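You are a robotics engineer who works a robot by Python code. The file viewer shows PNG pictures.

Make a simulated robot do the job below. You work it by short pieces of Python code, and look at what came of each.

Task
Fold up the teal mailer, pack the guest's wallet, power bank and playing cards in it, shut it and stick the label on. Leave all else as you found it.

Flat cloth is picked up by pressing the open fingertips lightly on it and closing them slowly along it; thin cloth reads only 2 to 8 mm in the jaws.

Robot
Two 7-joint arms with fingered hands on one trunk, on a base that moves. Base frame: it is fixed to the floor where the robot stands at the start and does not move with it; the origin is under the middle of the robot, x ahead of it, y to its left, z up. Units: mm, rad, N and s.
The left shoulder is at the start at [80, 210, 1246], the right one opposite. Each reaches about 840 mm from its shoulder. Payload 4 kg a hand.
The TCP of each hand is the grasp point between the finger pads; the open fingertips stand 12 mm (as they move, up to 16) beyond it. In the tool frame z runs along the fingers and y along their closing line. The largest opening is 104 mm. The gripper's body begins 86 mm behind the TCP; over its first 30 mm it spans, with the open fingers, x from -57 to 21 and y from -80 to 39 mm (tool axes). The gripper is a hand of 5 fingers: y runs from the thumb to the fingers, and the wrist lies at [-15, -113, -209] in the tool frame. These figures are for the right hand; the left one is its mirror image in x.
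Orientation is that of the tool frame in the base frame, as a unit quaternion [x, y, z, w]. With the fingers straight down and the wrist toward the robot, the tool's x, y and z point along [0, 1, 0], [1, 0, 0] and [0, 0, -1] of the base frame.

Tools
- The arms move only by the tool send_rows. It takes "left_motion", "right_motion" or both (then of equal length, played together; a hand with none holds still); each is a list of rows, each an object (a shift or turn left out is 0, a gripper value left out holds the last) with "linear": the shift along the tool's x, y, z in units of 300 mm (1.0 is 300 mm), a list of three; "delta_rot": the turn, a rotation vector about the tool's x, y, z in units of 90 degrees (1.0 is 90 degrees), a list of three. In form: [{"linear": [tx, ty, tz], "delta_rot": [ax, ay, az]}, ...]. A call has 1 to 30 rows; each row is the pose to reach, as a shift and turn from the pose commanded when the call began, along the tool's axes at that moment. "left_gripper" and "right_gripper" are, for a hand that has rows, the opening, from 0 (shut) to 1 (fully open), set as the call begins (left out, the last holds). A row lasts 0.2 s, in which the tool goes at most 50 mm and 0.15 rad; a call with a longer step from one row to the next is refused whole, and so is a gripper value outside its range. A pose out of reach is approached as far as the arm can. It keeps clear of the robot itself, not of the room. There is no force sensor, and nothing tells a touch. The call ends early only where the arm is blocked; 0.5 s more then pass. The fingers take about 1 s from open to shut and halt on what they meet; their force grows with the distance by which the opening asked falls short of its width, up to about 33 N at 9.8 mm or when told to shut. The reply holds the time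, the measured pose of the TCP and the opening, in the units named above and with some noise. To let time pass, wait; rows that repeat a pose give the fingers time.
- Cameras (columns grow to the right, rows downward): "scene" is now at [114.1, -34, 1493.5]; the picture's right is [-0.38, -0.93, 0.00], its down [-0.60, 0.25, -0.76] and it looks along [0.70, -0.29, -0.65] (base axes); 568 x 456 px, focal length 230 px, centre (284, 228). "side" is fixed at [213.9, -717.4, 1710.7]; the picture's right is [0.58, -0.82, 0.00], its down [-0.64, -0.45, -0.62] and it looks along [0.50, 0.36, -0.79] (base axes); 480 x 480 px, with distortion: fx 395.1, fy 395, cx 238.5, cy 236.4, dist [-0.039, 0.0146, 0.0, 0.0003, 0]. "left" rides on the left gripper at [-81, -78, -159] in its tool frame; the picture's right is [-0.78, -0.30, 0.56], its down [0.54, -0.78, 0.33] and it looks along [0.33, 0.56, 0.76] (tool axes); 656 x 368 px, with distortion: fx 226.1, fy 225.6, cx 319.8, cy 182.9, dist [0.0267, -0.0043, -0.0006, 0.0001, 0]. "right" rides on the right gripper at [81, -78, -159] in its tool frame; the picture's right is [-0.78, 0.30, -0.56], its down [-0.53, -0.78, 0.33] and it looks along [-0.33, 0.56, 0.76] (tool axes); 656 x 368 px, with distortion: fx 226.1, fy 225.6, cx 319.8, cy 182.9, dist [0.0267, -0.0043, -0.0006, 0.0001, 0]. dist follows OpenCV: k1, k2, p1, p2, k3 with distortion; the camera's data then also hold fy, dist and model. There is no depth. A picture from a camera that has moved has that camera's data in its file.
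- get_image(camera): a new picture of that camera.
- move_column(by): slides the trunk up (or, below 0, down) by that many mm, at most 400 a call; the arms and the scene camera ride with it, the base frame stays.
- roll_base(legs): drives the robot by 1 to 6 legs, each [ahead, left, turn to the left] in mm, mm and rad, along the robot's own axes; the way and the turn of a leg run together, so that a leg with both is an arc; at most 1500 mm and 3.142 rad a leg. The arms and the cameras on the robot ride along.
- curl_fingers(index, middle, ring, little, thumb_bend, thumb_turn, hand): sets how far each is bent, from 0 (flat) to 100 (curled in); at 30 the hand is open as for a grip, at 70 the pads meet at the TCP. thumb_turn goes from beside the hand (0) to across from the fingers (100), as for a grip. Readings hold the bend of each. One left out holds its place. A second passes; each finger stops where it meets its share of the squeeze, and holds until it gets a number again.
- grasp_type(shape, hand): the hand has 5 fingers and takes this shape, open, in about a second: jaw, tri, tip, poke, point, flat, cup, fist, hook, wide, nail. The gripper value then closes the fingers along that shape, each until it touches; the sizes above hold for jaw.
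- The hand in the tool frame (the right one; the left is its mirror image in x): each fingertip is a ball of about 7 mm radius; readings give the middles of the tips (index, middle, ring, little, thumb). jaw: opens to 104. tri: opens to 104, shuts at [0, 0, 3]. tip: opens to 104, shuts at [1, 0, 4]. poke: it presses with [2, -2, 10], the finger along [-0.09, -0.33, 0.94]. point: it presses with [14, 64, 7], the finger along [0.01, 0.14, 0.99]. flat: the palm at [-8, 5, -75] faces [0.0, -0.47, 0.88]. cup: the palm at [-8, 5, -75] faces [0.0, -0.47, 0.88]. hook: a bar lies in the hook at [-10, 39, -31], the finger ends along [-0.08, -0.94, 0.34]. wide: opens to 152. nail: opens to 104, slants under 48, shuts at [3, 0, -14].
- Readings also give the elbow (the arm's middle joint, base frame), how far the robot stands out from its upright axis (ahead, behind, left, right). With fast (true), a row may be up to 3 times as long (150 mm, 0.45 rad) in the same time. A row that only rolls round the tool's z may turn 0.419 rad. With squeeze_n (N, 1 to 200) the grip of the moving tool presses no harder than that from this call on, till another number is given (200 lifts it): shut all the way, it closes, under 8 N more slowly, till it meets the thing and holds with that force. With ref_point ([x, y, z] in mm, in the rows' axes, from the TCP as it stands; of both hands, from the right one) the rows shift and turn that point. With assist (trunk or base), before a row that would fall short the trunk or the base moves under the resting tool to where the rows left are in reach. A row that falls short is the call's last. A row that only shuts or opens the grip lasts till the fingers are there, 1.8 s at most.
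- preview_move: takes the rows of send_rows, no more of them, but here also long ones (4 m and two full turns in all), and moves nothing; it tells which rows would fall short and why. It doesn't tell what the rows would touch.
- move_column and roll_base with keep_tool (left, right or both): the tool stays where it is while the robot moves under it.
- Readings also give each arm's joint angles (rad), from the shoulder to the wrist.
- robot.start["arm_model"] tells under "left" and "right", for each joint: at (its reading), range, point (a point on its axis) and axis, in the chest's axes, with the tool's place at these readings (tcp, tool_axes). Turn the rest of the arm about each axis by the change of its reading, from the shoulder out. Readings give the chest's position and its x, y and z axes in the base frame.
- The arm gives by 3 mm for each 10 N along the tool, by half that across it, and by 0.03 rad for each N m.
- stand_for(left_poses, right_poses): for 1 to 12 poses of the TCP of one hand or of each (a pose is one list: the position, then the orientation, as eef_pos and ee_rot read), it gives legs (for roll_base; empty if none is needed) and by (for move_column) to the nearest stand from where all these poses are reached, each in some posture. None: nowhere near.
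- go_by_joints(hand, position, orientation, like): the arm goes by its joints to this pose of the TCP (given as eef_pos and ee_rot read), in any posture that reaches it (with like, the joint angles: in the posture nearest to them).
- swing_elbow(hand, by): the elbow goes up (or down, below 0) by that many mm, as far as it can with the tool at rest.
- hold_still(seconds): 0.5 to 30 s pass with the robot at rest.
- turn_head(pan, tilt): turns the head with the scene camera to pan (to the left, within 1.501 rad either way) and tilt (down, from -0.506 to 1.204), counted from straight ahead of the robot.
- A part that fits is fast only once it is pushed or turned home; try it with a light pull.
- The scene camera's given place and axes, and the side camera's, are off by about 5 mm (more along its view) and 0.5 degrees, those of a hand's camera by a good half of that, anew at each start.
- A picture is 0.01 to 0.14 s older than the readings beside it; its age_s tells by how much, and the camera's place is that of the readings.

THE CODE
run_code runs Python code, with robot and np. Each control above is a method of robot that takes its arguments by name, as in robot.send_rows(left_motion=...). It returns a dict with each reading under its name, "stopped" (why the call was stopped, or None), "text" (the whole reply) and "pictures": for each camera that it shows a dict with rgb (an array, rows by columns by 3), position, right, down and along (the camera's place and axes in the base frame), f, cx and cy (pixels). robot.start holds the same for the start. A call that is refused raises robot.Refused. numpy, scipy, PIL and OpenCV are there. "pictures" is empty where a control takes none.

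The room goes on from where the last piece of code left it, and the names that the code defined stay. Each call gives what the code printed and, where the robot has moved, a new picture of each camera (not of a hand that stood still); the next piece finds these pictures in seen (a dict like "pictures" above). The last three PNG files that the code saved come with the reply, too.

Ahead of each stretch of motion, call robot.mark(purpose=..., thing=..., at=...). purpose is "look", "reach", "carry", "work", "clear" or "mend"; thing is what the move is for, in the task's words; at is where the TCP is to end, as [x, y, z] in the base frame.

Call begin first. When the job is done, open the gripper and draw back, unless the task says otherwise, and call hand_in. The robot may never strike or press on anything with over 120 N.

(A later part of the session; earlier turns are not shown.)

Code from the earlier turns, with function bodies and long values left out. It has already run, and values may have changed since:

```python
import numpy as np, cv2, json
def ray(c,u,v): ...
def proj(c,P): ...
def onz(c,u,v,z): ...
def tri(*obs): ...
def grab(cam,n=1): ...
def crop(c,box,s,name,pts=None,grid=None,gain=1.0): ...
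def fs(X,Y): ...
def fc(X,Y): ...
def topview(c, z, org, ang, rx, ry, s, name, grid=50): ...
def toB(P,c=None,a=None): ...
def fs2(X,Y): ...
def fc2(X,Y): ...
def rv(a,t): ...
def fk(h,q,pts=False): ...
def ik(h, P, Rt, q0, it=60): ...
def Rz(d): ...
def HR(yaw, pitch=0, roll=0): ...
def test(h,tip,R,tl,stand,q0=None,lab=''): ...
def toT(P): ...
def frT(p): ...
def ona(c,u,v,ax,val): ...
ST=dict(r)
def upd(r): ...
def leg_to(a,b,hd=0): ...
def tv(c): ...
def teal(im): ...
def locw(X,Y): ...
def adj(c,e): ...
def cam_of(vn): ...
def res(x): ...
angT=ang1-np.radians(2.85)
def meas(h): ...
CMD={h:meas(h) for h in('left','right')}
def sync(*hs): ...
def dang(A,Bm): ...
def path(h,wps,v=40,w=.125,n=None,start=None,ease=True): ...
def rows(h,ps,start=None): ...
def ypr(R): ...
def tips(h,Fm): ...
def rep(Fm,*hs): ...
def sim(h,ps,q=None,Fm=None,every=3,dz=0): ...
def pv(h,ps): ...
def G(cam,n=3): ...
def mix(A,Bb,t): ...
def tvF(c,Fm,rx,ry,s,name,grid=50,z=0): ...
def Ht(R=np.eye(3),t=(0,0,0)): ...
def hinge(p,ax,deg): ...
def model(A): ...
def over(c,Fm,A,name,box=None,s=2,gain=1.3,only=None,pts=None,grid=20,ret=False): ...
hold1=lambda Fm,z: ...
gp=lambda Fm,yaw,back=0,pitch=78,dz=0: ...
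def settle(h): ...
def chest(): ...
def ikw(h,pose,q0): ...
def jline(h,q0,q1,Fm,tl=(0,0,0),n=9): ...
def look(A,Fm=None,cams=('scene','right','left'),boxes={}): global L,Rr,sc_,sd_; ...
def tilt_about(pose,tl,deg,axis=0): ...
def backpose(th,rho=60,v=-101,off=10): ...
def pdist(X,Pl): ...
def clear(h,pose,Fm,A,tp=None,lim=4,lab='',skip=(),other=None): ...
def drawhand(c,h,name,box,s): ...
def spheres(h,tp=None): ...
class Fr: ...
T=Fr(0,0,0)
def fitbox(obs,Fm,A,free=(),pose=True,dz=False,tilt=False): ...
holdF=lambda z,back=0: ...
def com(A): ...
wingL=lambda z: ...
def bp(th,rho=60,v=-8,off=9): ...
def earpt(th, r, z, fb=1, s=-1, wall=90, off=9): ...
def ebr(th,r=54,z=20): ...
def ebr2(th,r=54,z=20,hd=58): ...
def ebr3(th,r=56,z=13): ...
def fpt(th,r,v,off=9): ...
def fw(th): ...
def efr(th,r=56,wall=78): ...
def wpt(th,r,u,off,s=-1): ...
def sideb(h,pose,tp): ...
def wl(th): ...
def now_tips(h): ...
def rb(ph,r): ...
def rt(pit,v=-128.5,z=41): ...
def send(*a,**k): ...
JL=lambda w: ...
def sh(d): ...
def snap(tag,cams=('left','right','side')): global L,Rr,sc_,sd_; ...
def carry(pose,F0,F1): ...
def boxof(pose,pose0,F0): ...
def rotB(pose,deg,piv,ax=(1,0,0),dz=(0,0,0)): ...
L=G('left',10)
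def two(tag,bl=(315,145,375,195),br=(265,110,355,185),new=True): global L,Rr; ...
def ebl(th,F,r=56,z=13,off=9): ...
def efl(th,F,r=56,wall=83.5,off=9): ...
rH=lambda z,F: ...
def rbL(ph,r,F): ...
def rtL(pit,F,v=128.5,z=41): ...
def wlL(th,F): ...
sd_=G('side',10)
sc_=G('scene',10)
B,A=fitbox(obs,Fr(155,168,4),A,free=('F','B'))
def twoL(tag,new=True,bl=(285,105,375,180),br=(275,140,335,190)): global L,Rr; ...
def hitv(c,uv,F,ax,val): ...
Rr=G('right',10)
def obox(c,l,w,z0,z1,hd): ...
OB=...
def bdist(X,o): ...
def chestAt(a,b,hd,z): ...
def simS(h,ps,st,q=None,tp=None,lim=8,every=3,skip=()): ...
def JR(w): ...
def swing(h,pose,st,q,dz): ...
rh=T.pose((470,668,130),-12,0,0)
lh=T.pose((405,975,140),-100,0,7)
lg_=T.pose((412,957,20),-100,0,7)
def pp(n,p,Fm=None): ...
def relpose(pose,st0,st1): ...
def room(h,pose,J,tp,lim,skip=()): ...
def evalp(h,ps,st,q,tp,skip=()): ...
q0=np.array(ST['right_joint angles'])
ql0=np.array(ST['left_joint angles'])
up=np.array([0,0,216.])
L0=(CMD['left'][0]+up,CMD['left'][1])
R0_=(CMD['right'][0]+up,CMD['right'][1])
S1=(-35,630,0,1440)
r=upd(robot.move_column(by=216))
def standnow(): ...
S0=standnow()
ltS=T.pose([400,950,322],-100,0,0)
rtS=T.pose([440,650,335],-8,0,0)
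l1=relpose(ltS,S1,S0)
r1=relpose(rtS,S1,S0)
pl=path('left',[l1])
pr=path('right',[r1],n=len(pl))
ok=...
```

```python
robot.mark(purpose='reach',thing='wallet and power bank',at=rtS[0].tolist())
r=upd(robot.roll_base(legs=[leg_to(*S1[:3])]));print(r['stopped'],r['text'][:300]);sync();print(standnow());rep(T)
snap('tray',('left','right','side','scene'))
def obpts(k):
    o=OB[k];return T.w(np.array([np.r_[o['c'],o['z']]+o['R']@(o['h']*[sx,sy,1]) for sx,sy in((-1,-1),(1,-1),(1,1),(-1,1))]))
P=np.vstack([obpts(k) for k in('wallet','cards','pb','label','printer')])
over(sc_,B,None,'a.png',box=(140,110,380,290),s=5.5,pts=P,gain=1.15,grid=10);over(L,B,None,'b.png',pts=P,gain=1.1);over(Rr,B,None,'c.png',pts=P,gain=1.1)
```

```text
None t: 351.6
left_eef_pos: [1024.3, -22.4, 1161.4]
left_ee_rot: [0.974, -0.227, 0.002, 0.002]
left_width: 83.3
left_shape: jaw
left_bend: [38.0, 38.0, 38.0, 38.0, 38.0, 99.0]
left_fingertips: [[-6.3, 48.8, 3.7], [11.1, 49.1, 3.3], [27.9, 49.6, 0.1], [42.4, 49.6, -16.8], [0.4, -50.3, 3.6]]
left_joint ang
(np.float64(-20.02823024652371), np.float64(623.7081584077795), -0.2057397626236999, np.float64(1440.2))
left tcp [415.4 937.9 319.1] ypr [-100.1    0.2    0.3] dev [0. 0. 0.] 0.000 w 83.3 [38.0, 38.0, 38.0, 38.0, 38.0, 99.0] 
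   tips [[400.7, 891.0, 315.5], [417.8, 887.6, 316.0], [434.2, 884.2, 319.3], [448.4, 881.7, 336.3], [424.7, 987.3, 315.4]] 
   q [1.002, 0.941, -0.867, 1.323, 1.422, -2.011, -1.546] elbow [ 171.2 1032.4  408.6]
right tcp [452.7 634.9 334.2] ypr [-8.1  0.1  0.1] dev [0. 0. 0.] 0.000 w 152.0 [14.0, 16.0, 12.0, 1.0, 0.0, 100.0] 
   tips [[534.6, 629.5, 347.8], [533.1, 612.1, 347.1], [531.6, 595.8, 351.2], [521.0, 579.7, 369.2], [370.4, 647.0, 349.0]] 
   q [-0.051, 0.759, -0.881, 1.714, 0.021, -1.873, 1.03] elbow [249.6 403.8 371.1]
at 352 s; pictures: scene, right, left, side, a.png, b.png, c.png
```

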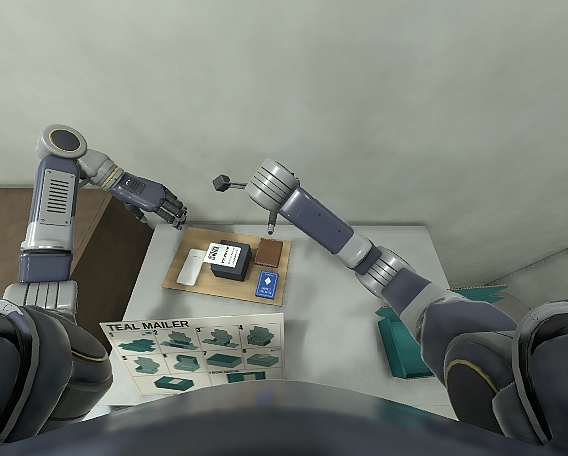

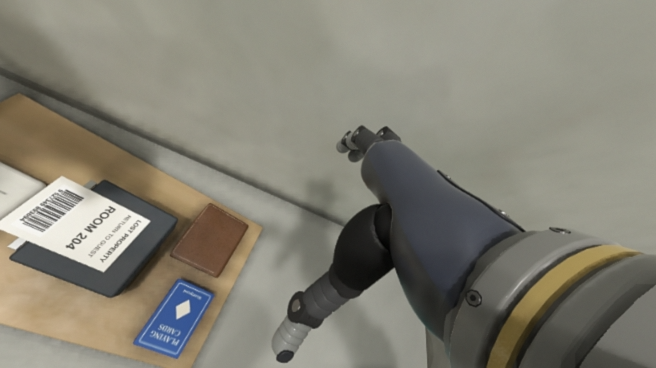

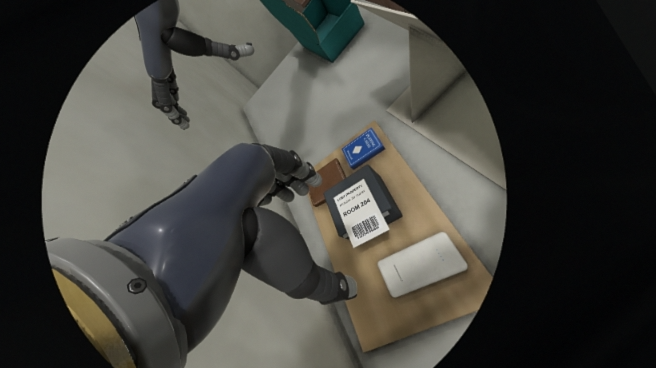

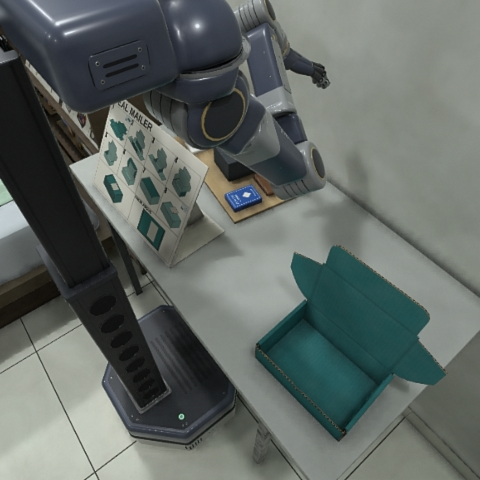

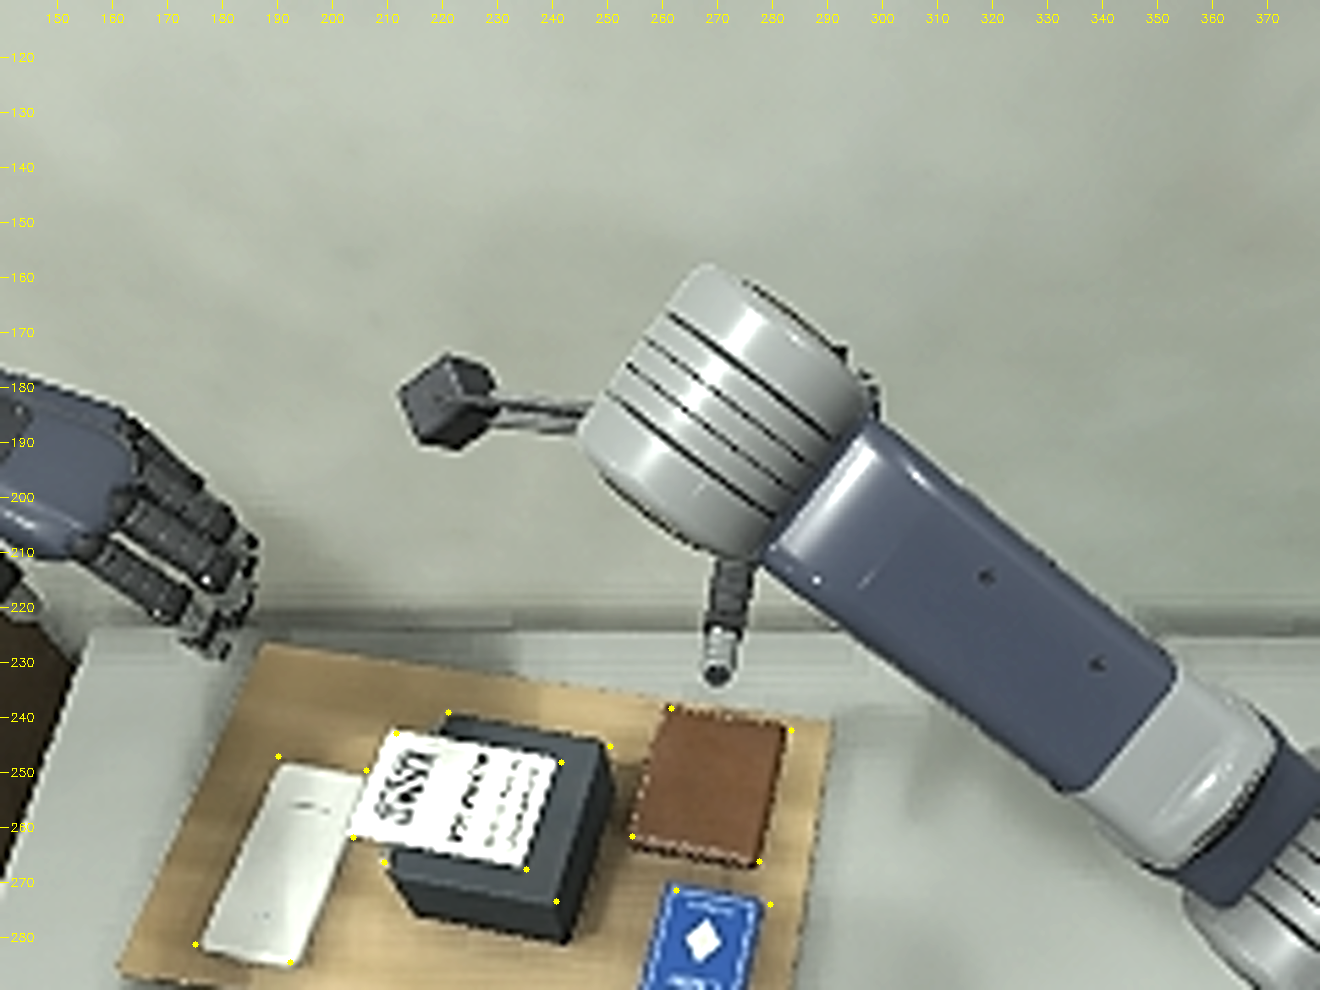

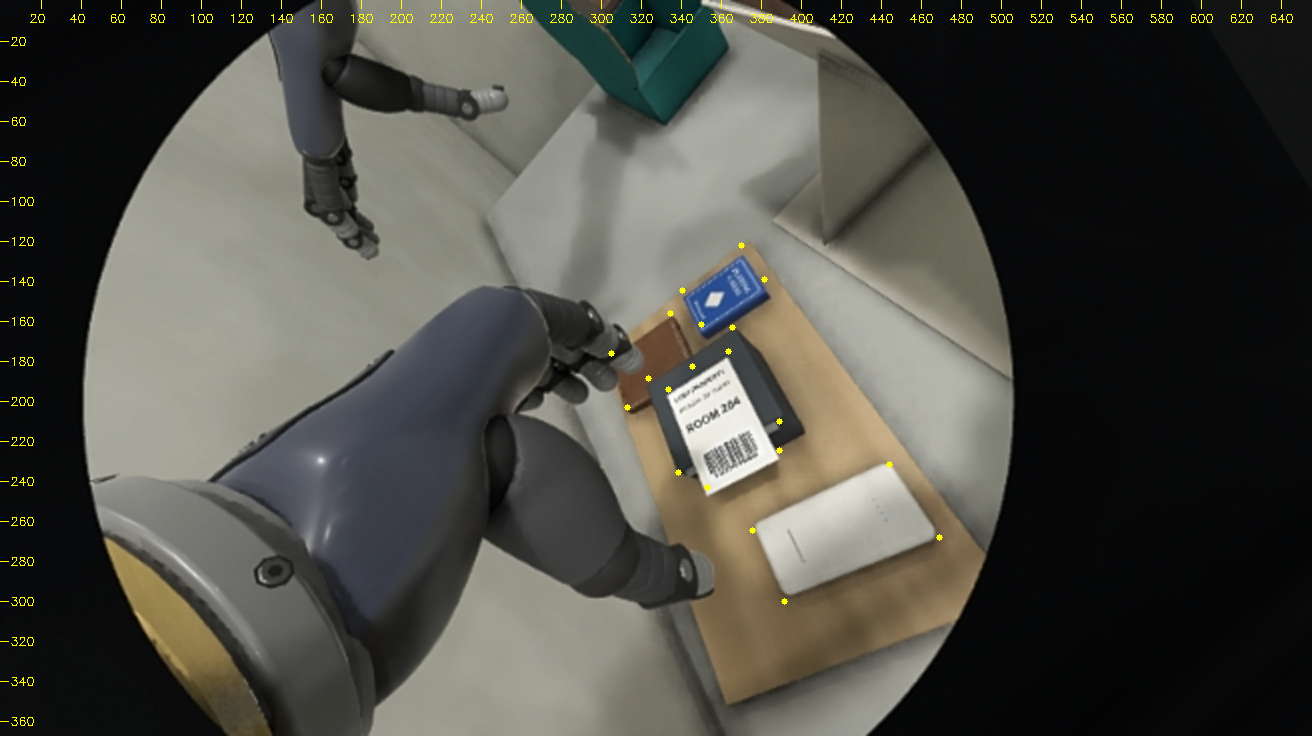

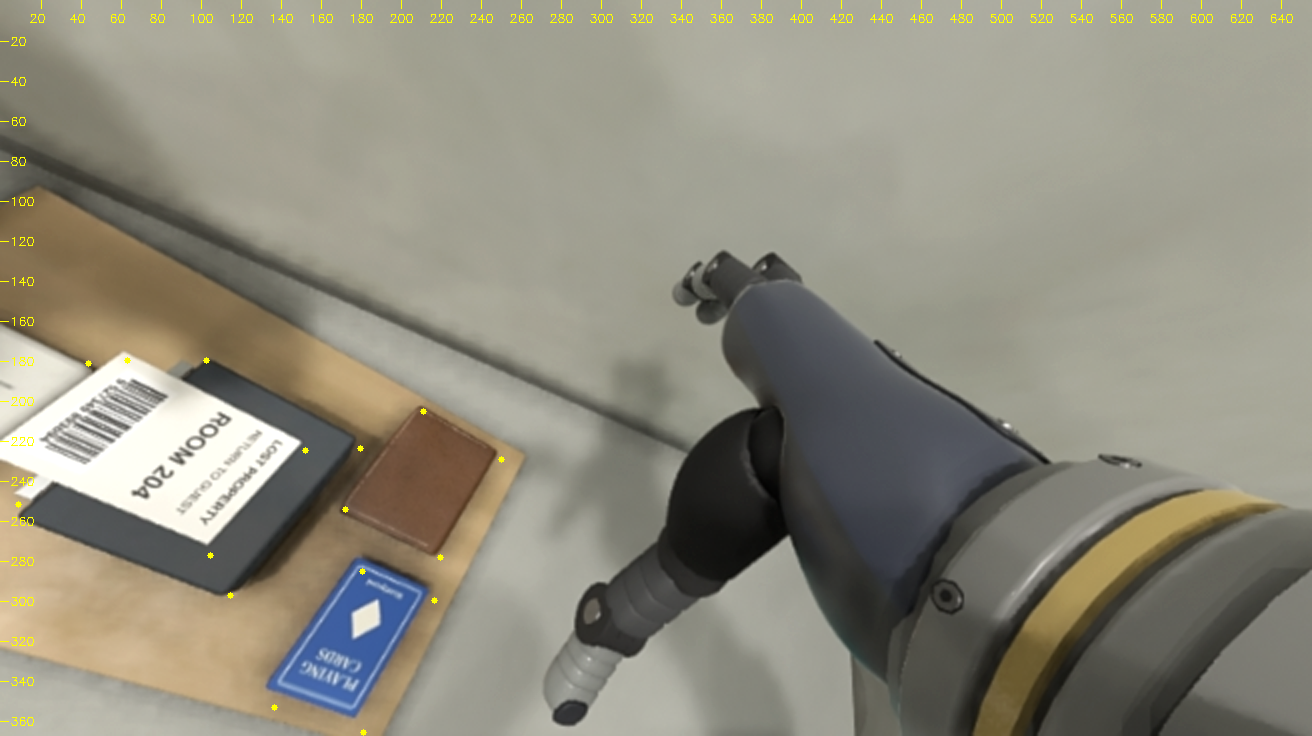

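```python
over(Rr,B,None,'a.png',box=(0,150,280,368),s=5,gain=1.15,grid=10);over(L,B,None,'b.png',box=(295,115,495,315),s=6,gain=1.15,grid=10);over(sc_,B,None,'c.png',box=(155,220,300,315),s=9,gain=1.15,grid=10)
```

```text
at 352 s; pictures: a.png, b.png, c.png
```

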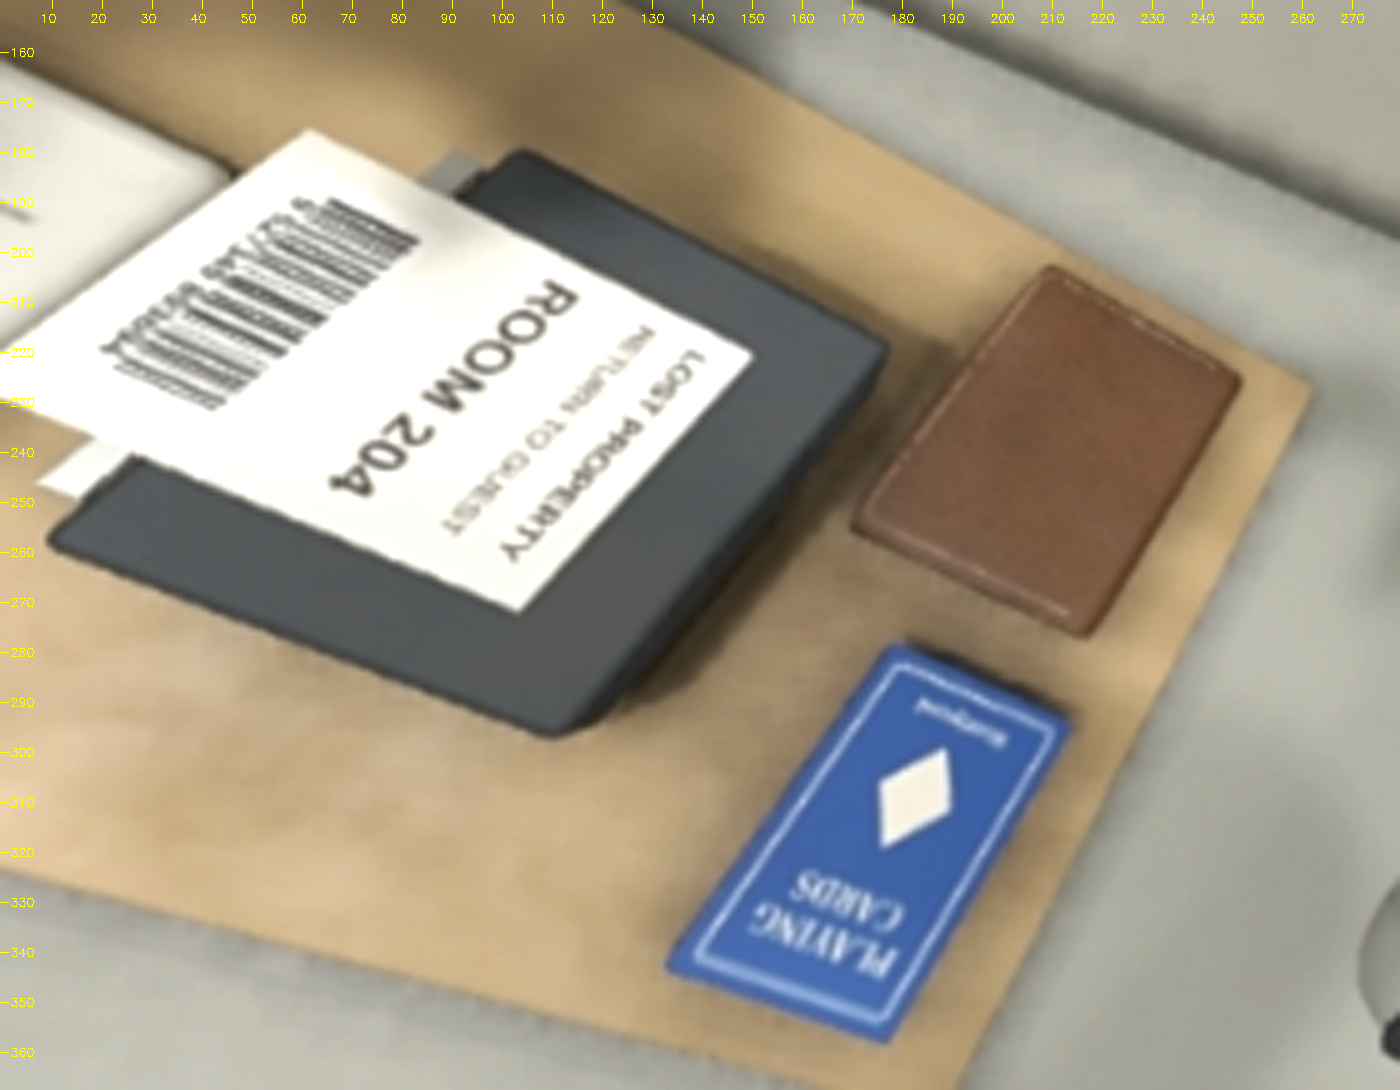

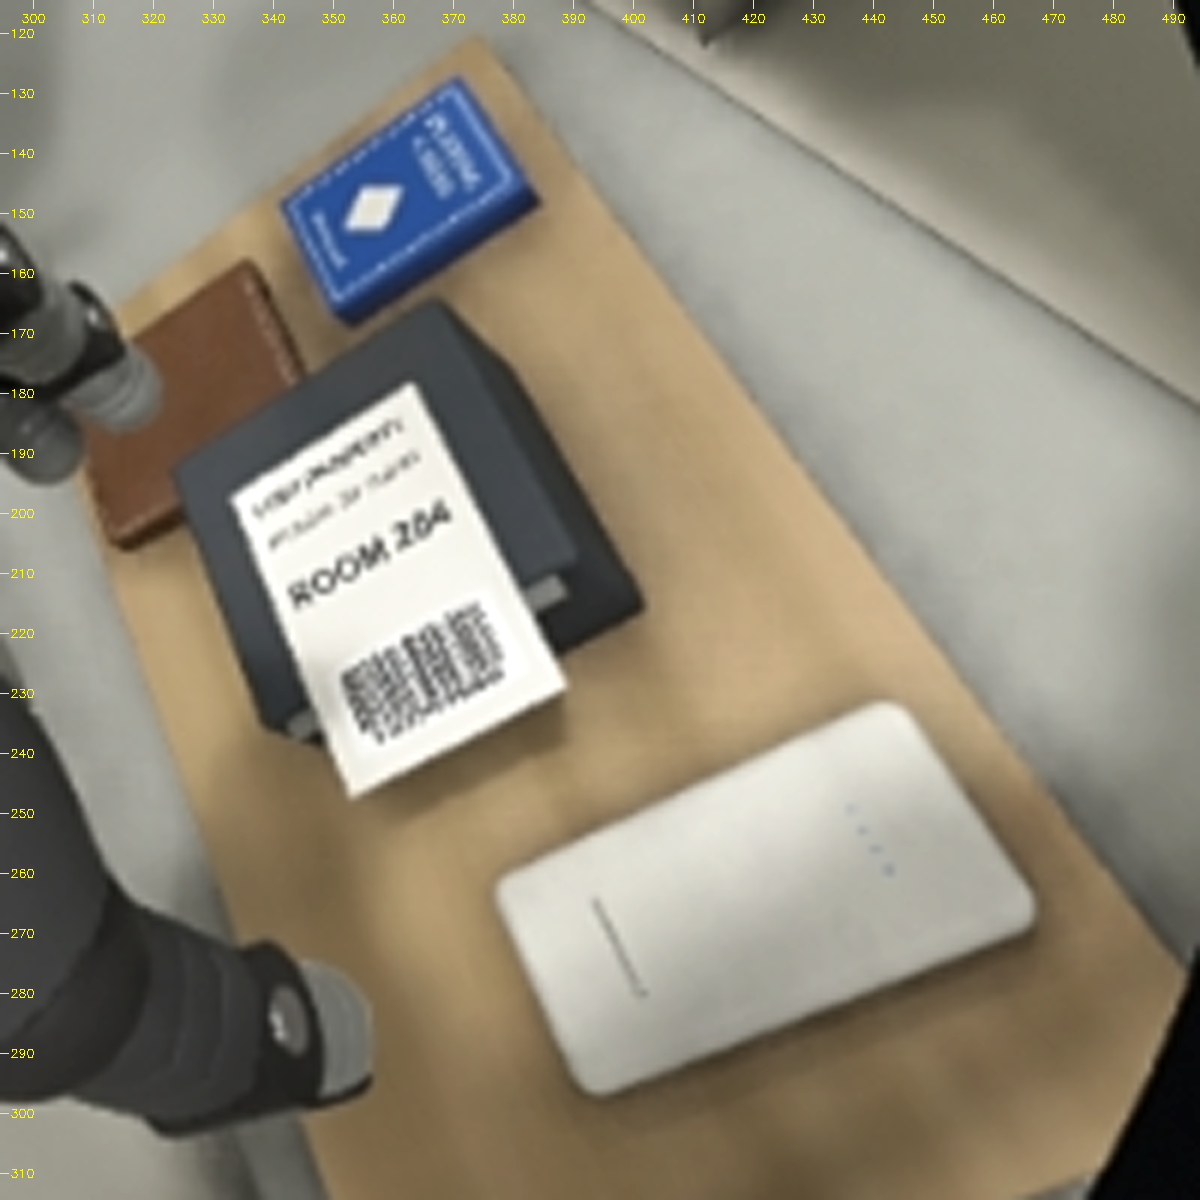

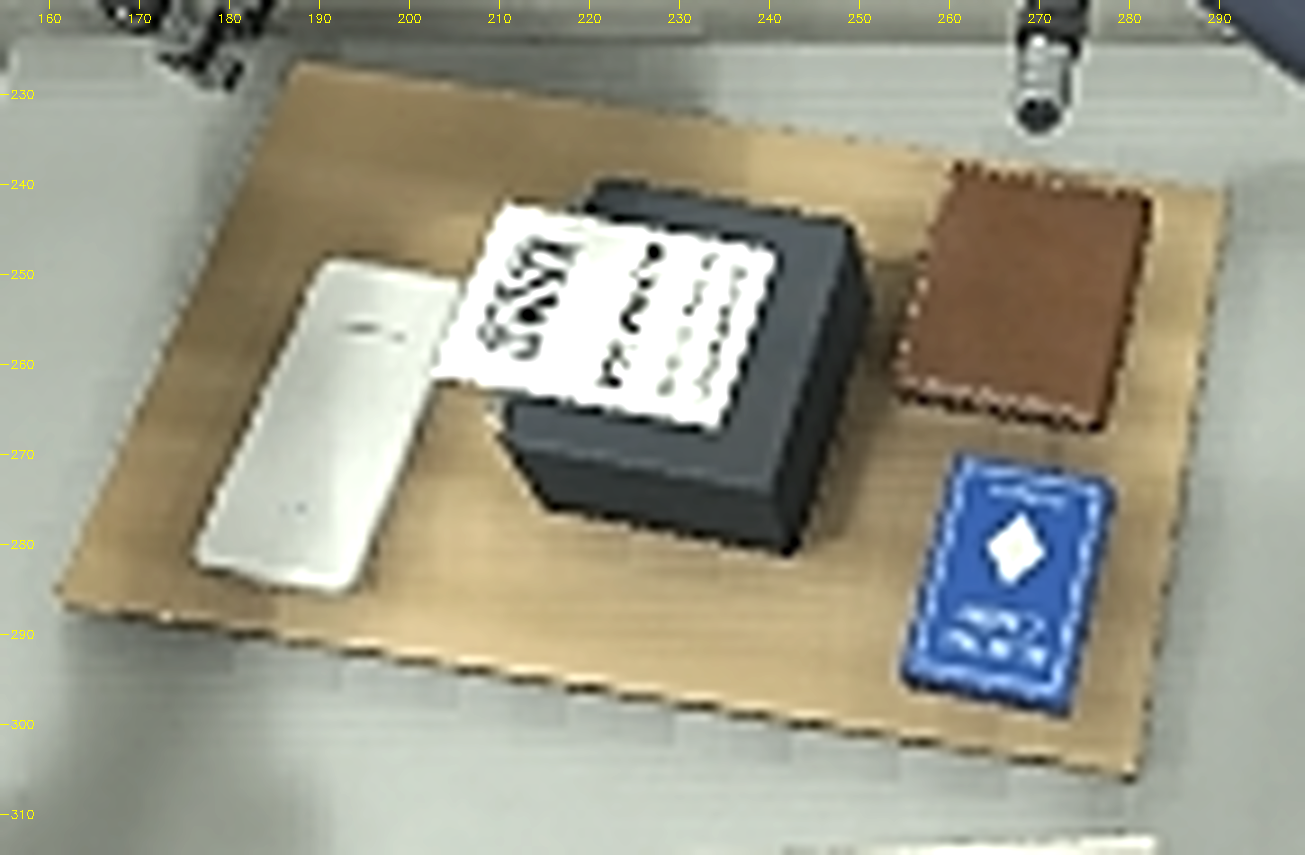

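```python
def px(c,x0,y0,s): return lambda X,Y:(c,X/s+x0-.5,Y/s+y0-.5)
r_=px(Rr,0,150,5);l_=px(L,295,115,6);s_=px(sc_,155,220,9)
D={'label FL':[r_(310,128),l_(351,800),s_(507,201)],'label FR':[r_(757,355),l_(229,494),s_(778,245)],'label NR':[r_(518,614),l_(414,381),s_(720,430)],'label NL':[l_(568,687),s_(430,378)],
'wal FL':[r_(1048,260),l_(108,538),s_(955,163)],'wal FR':[r_(1247,378),s_(1153,197)],'wal NR':[r_(1087,636),l_(248,257),s_(1105,415)],'wal NL':[r_(848,522),s_(895,382)],
'card FL':[r_(890,643),l_(335,315),s_(955,453)],'card FR':[r_(1074,724),l_(280,205),s_(1115,480)],'card NR':[r_(888,1045),l_(458,74),s_(1068,708)],'card NL':[r_(664,968),l_(526,190),s_(900,678)],'diamond':[r_(915,797),l_(373,207),s_(1016,550)],
'pr FL':[r_(520,145),l_(260,727)],'pr FR':[r_(893,345),l_(170,468)],'pr NR':[r_(555,738),l_(437,296)],'pr NL':[r_(42,540),l_(578,560)],
'pb FL':[l_(585,1103),s_(322,254)],'pb NL':[l_(1046,922),s_(190,560)],'pb NR':[l_(893,692),s_(355,587)],'pb FR':[l_(488,878),r_(240,178)],
'tray FR':[r_(1315,388),s_(1230,188)],'tray NR':[l_(478,33),s_(1137,775)],'tray FL':[(Rr,18.5,92),(L,363,351),s_(297,60)]}
PTS_={}
for k,o in D.items():
    X,e=tri(*o);PTS_[k]=T.l(X);h=[x for x in o if x[0] is not sc_]
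    print(k,T.l(X).round(1),e,T.l(tri(*h)[0]).round(1) if len(h)==2 else '')
```

```text
label FL [484.9 879.2  83.4] [0.6, 0.1, 0.7] [484.6 879.6  84.1]
label FR [462.7 766.7  87.3] [0.7, 0.3, 0.9] [462.3 767.3  87.9]
label NR [386.8 781.5  83.8] [1.3, 0.7, 1.2] [387.2 782.1  86. ]
label NL [408.2 894.5  84.3] [1.5, 1.5] 
wal FL [535.8 704.4  29.7] [2.6, 1.1, 1.6] [535.1 706.2  33.5]
wal FR [524.6 615.8  17.2] [0.1, 0.1] 
wal NR [415.9 637.4  23.3] [1.7, 2.0, 2.5] [414.9 639.3  24.9]
wal NL [433.  724.6  21.4] [0.9, 0.9] 
card FL [400.  696.9  27.3] [1.0, 0.5, 0.7] [400.2 697.8  29.2]
card FR [388.5 631.8  26.1] [1.0, 0.4, 0.6] [388.5 633.1  28.2]
card NR [297.9 648.3  25.8] [1.4, 1.1, 1.3] [299.1 649.9  29.2]
card NL [310.9 713.   23.4] [0.7, 2.1, 2.1] [312.3 713.8  26.9]
diamond [359.5 670.3  27.9] [1.3, 0.9, 1.2] [360.1 671.5  30.8]
pr FL [497.5 842.4  86.3] [0.0, 0.0] [497.5 842.4  86.3]
pr FR [477.5 737.8  83.2] [0.3, 0.3] [477.5 737.8  83.2]
pr NR [362.9 761.3  83.8] [0.4, 0.4] [362.9 761.3  83.8]
pr NL [383.7 865.2  82.4] [0.2, 0.2] [383.7 865.2  82.4]
pb FL [491.6 974.2  24.7] [0.5, 0.5] 
pb NL [356.9 999.4  19.7] [0.2, 0.2] 
pb NR [344.8 931.8  20.4] [0.8, 0.8] 
pb FR [479.5 905.9  23. ] [0.4, 0.4] [479.5 905.9  23. ]
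tray FR [535.4 581.7   4.3] [1.2, 1.2] 
tray NR [277.3 621.4   5.6] [0.8, 0.8] 
tray FL [ 600. 1014.   10.] [0.7, 0.7, 0.1] [ 600.  1014.     9.9]
at 352 s; pictures: none, as the robot has not moved
```

```python
def setob(k,c,h,z,hd): OB[k]=dict(c=np.array(c,float),h=np.array(h,float),z=z,R=Rz(hd))
setob('wallet',(476.5,671),(53,44,8.75),15.25,-11.5);setob('cards',(349.5,672.5),(45.5,33,10),16.5,-10.3);setob('pb',(418,953),(68.5,34.5,8),14.5,-10.7)
setob('label',(435.6,830.5),(38.5,57.5,1),84.5,-11.2);setob('printer',(430.4,801.7),(58.5,53.3,39),45.5,-11.4);setob('tray',(439,818),(131,219,4.75),1.75,-8.7)
PB=Fr(418,953,-10.7);WL=Fr(476.5,671,-11.5);CD=Fr(349.5,672.5,-10.3)
for w in (80,104):
    C,Rd,nm=spheres('left',JL(w));print(w,[(n,c.round().tolist()) for n,c in zip(nm,C) if n in('idxP','midP','litP')][3::4],(C[:,1]+Rd).max())
S1=standnow()
lh1=PB.pose([-10,28,150],-90,8,3);lh2=PB.pose([-10,19,75],-90,10,3);lh3=PB.pose([-10,5,42],-90,5,3);lg0=PB.pose([-10,1,20],-90,0,3)
pl=path('left',[lh1,lh2])+path('left',[lh3,lg0],start=lh2,v=8)
q=simS('left',pl,None,tp=JL(82),lim=12,every=2,skip=('table',))
WT=lambda w:np.array([[6,w/2+7,3-(w-104)*.2],[-11,w/2+7,4-(w-104)*.2],[-28,w/2+7,-(w-104)*.2],[-43,w/2+5,-19-(w-104)*.2],[0,-w/2-8,2-(w-104)*.25]])
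rh1=WL.pose([2,8,75],0);rg0=WL.pose([2,8,19],0)
pr=path('right',[WL.pose([-3,4,150],0),rh1])+path('right',[rg0],start=rh1,v=15)
q=simS('right',pr,None,tp=WT(122),lim=12,every=2,skip=('table',))
```

```text
80 [('idxP', [-7.0, 53.0, -35.0]), ('midP', [11.0, 54.0, -34.0]), ('litP', [43.0, 36.0, -45.0])] 63.646816036779896
104 [('idxP', [-7.0, 53.0, -35.0]), ('midP', [11.0, 55.0, -35.0]), ('litP', [43.0, 42.0, -45.0])] 67.5
0 e0 [1.02, 0.93, -0.9, 1.27, 1.41, -1.98, -1.62] el [ 167. 1040.  406.] wr [ 449. 1061.  508.] {}
2 e0 [1.05, 0.87, -0.94, 1.06, 1.36, -1.89, -1.88] el [ 155. 1033.  393.] wr [ 447. 1097.  432.] {}
4 e0 [1.0, 0.84, -0.96, 0.8, 1.34, -1.79, -2.12] el [ 161. 1024.  387.] wr [ 445. 1118.  355.] {}
6 e0 [0.86, 0.85, -0.94, 0.45, 1.37, -1.66, -2.35] el [ 188. 1008.  388.] wr [ 445. 1120.  279.] {}
8 e0 [0.81, 0.85, -0.94, 0.35, 1.38, -1.62, -2.41] el [ 197. 1001.  388.] wr [ 444. 1114.  260.] {}
10 e0 [0.82, 0.81, -0.95, 0.4, 1.36, -1.57, -2.39] el [191. 997. 381.] wr [ 441. 1101.  252.] {}
11 e0 [0.82, 0.8, -0.96, 0.41, 1.35, -1.54, -2.38] el [189. 995. 378.] wr [ 440. 1096.  247.] {'midP:label': 9, 'midD:label': 9, 'ringD:label': 12}
12 e0 [0.81, 0.79, -0.96, 0.41, 1.34, -1.52, -2.38] el [187. 992. 376.] wr [ 439. 1090.  243.] {'midP:label': 5, 'midD:label': 6, 'ringP:label': 8, 'ringD:label': 9}
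13 e0 [0.82, 0.77, -0.97, 0.43, 1.32, -1.49, -2.37] el [185. 990. 373.] wr [ 437. 1084.  239.] {'midP:label': 4, 'midD:label': 5, 'ringP:label': 6, 'ringD:label': 6, 'idxD:pb': 10, 'midD:pb': 10, 'elbow:card': 45}
14 e0 [0.82, 0.75, -0.98, 0.45, 1.3, -1.46, -2.35] el [182. 988. 370.] wr [ 436. 1076.  235.] {'midP:label': 9, 'midD:label': 10, 'ringP:label': 7, 'ringD:label': 8, 'idxD:pb': 5, 'midD:pb': 5, 'ringD:pb': 8, 'thD:pb': 9, 'thD:tray': 12, 'fore:card': 42, 'elbow:card': 42}
15 e0 [0.82, 0.74, -1.0, 0.47, 1.29, -1.43, -2.34] el [179. 986. 367.] wr [ 434. 1070.  232.] {'midP:label': 11, 'ringP:label': 11, 'idxD:pb': 5, 'midD:pb': 5, 'ringD:pb': 5, 'thD:pb': 7, 'idxD:tray': 7, 'midD:tray': 6, 'ringD:tray': 11, 'thD:tray': 6, 'fore:card': 38, 'elbow:card': 39}
16 e0 [0.82, 0.73, -1.0, 0.47, 1.28, -1.41, -2.33] el [178. 985. 366.] wr [ 433. 1067.  230.] {'ringP:label': 12, 'idxD:pb': 5, 'midD:pb': 5, 'ringD:pb': 5, 'litD:pb': 11, 'thD:pb': 6, 'idxD:tray': 3, 'midD:tray': 3, 'ringD:tray': 7, 'thD:tray': 3, 'fore:card': 37, 'elbow:card': 38}
0 e0 [-0.05, 0.72, -0.9, 1.67, -0.0, -1.81, 1.05] el [246. 406. 365.] wr [341. 643. 523.] {}
2 e0 [-0.09, 0.64, -0.95, 1.48, -0.08, -1.61, 1.16] el [227. 411. 351.] wr [350. 667. 450.] {}
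4 e0 [-0.14, 0.6, -0.97, 1.26, -0.13, -1.41, 1.28] el [217. 418. 344.] wr [359. 682. 377.] {}
6 e0 [-0.22, 0.59, -0.99, 1.0, -0.16, -1.2, 1.4] el [213. 430. 343.] wr [365. 686. 301.] {}
8 e0 [-0.25, 0.59, -0.99, 0.9, -0.16, -1.12, 1.44] el [214. 436. 344.] wr [366. 686. 277.] {}
10 e0 [-0.31, 0.61, -0.99, 0.77, -0.17, -1.03, 1.5] el [215. 445. 345.] wr [366. 686. 249.] {'thD:cards': 12}
11 e0 [-0.34, 0.61, -0.98, 0.7, -0.17, -0.98, 1.54] el [216. 451. 347.] wr [366. 686. 235.] {'thD:cards': 4, 'idxD:wallet': 10, 'midD:wallet': 10, 'ringD:wallet': 10, 'thD:wallet': 6, 'idxD:tray': 12, 'midD:tray': 11}
12 e0 [-0.36, 0.62, -0.98, 0.66, -0.17, -0.96, 1.55] el [217. 454. 348.] wr [366. 686. 228.] {'thD:cards': 4, 'idxD:wallet': 7, 'midD:wallet': 7, 'ringD:wallet': 6, 'thD:wallet': 3, 'idxD:tray': 6, 'midD:tray': 5, 'ringD:tray': 9, 'thD:tray': 6}
at 352 s; pictures: none, as the robot has not moved
```

```python
lhA=PB.pose([-10,22,105],-90,10,3)
pl=path('left',[PB.pose([-8,22,190],-90,6,2),lhA]);pr=path('right',[WL.pose([-3,2,160],0),rh1],n=len(pl))
robot.mark(purpose='reach',thing='wallet and power bank',at=rg0[0].tolist())
send(left=pl,right=pr,lg=80/104,rg=122/152)
rep(PB,'left');rep(WL,'right');print(ST['right_fingertips'])
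snap('hoverG',('left','right','scene'))
simS('left',[meas('left')],None,lim=20);simS('right',[meas('right')],None,lim=20)
P=np.vstack([obpts(k) for k in('wallet','cards','pb','label','printer')])
over(L,B,None,'a.png',box=(220,60,580,368),s=4,pts=P,gain=1.1);over(Rr,B,None,'b.png',box=(100,100,460,368),s=4,pts=P,gain=1.1)
```

```text
left tcp [ -8.9  20.4 105.8] ypr [-90.    9.9   3.1] dev [ 1.1 -1.6  0.8] 0.002 w 79.6 [39.0, 39.0, 39.0, 39.0, 40.0, 99.0] 
   tips [[-15.7, -26.5, 110.0], [1.8, -26.4, 110.6], [18.2, -26.4, 115.4], [31.9, -23.7, 131.6], [-8.2, 66.7, 95.5]] 
   q [0.911, 0.88, -1.098, 0.503, 1.511, -1.66, -2.314] elbow [ 178.5 1013.7  398.8]
right tcp [-0.9  7.  74.5] ypr [0.1 0.2 0. ] dev [-2.9 -1.  -0.5] 0.004 w 122.3 [26.0, 25.0, 24.0, 19.0, 0.0, 98.0] 
   tips [[66.8, 13.3, 77.6], [67.1, -4.5, 75.9], [67.9, -20.1, 79.7], [64.4, -36.2, 99.4], [-69.3, 6.6, 77.9]] 
   q [-0.257, 0.592, -0.974, 0.925, -0.171, -1.145, 1.431] elbow [208.4 431.4 340.7]
[[6.2, 67.7, -2.9], [-11.6, 67.9, -1.2], [-27.2, 68.7, -5.0], [-43.3, 65.2, -24.8], [-0.2, -68.4, -3.6]]
0 e0 [0.89, 0.89, -1.09, 0.48, 1.52, -1.66, -2.32] el [ 184. 1017.  400.] wr [ 445. 1119.  293.] {}
0 e0 [-0.26, 0.6, -0.97, 0.91, -0.17, -1.14, 1.43] el [210. 434. 343.] wr [362. 686. 283.] {}
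at 354 s; pictures: scene, right, left, side, a.png, b.png
```

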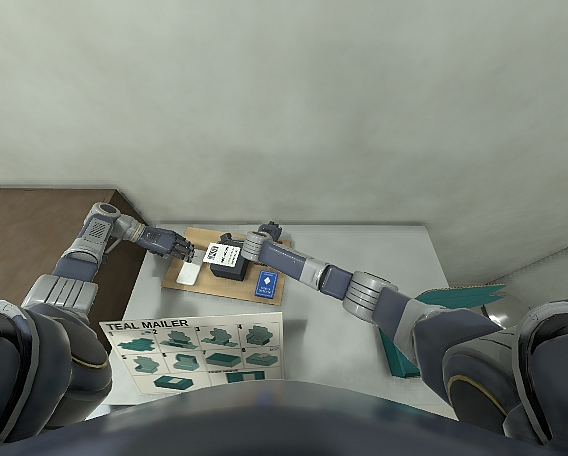

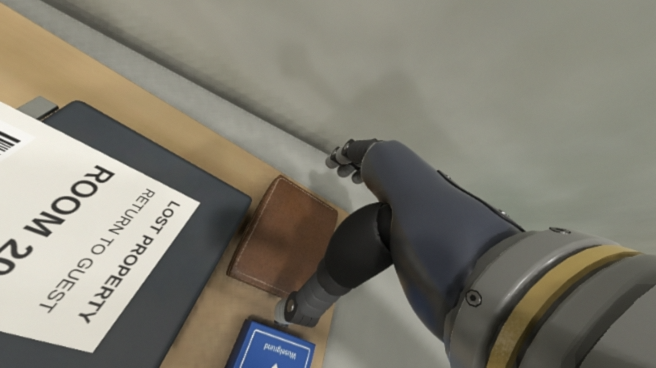

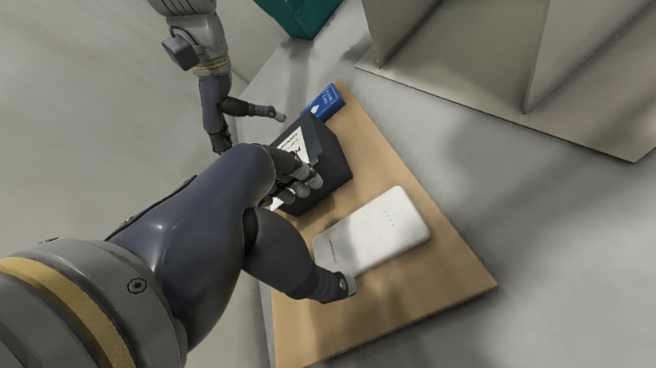

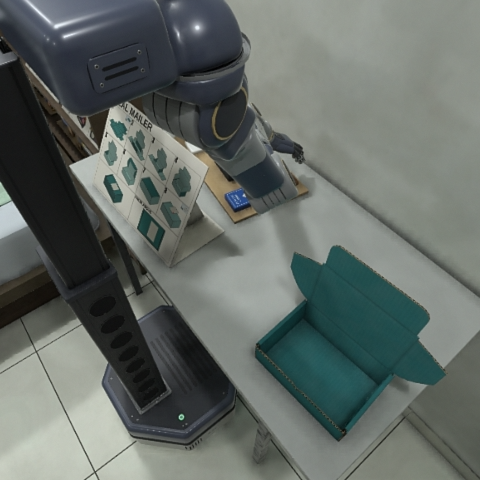

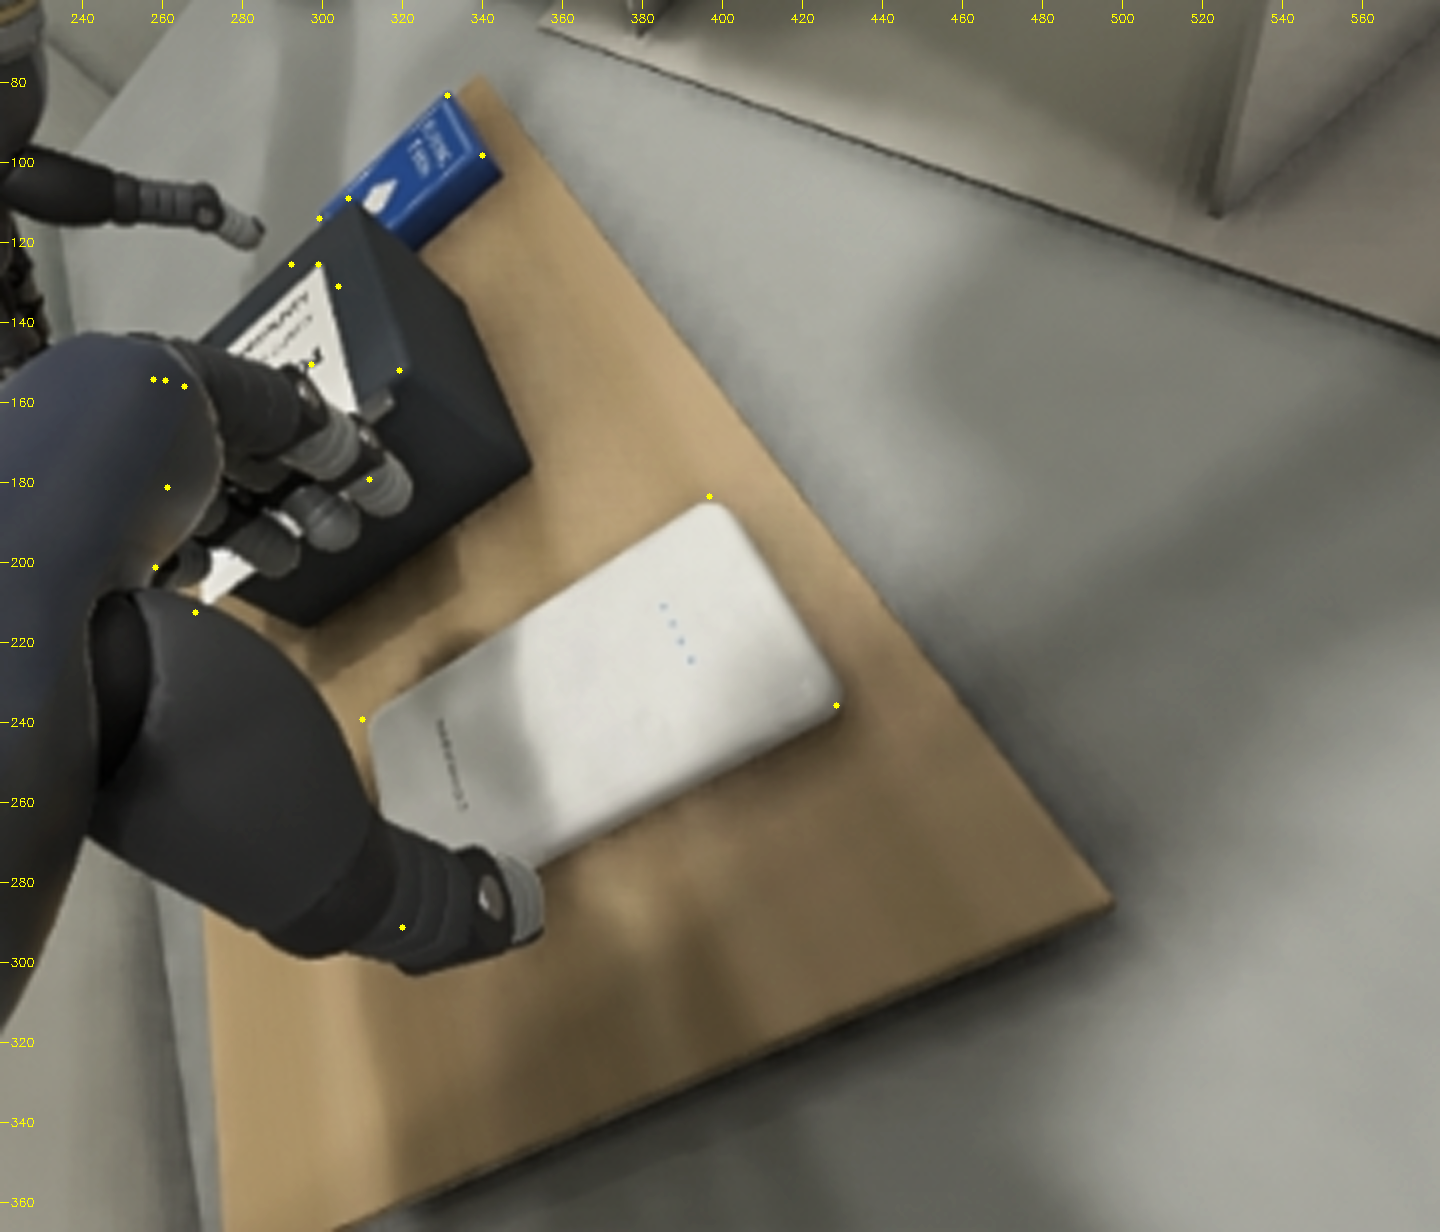

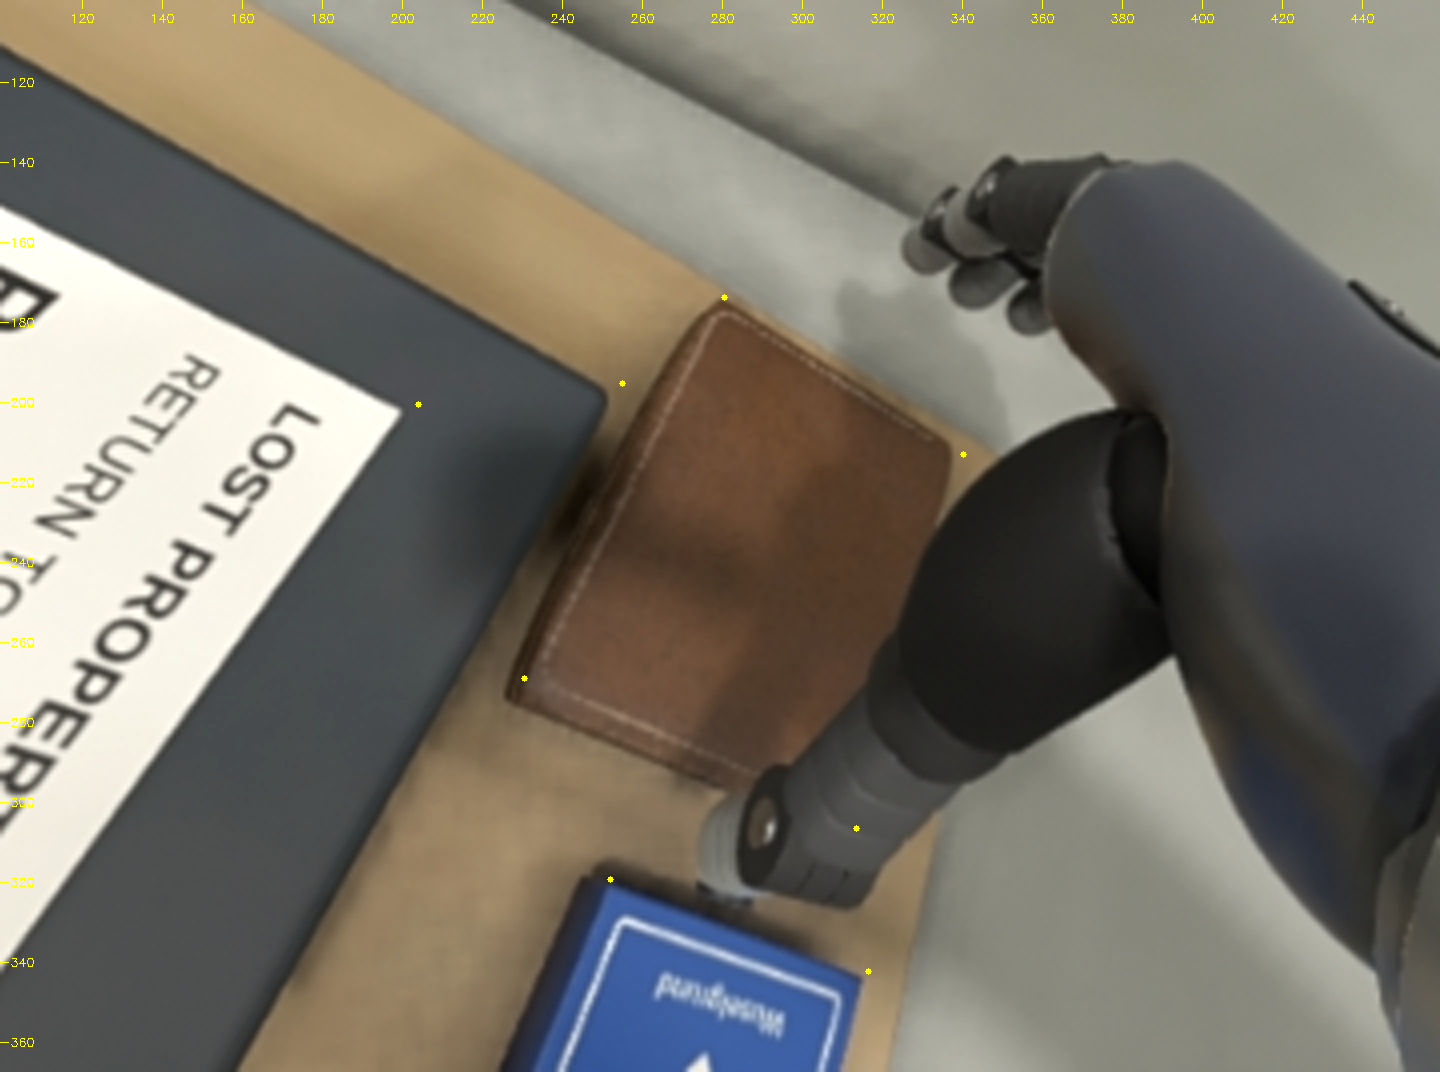

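```python
lh2=PB.pose([-10,21,72],-90,10,3);lh3=PB.pose([-10,8,42],-90,5,3);lg0=PB.pose([-10,2,19.5],-90,0,3);rg0=WL.pose([3,8,19.5],0)
pl=path('left',[lh2,lh3,lg0],v=16);pr=path('right',[rg0],n=len(pl))
send(left=pl,right=pr)
rep(PB,'left');rep(WL,'right')
snap('atG',('left','right'))
P=np.vstack([obpts(k) for k in('wallet','cards','pb','label','printer')])
over(L,B,None,'a.png',box=(200,60,560,368),s=4,pts=P,gain=1.1);over(Rr,B,None,'b.png',box=(140,100,500,368),s=4,pts=P,gain=1.1)
```

```text
left tcp [-11.7  -0.2  21.6] ypr [-90.2   0.1   3.2] dev [-1.7 -2.2  2.1] 0.006 w 79.6 [39.0, 39.0, 39.0, 39.0, 40.0, 99.0] 
   tips [[-18.3, -47.2, 17.7], [-0.8, -47.1, 18.4], [15.6, -47.8, 23.2], [29.2, -47.9, 39.6], [-11.2, 47.2, 19.4]] 
   q [0.843, 0.763, -1.126, 0.466, 1.393, -1.389, -2.339] elbow [176.8 988.1 373.3]
right tcp [ 4.   6.8 18.3] ypr [0.1 0.2 0. ] dev [ 1.  -1.2 -1.2] 0.004 w 122.3 [26.0, 25.0, 24.0, 19.0, 0.0, 98.0] 
   tips [[71.7, 13.1, 21.4], [71.9, -4.7, 19.7], [72.7, -20.3, 23.5], [69.2, -36.4, 43.2], [-64.4, 6.4, 21.7]] 
   q [-0.377, 0.623, -0.955, 0.644, -0.182, -0.955, 1.546] elbow [210.2 453.6 345.3]
at 356 s; pictures: scene, right, left, side, a.png, b.png
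```

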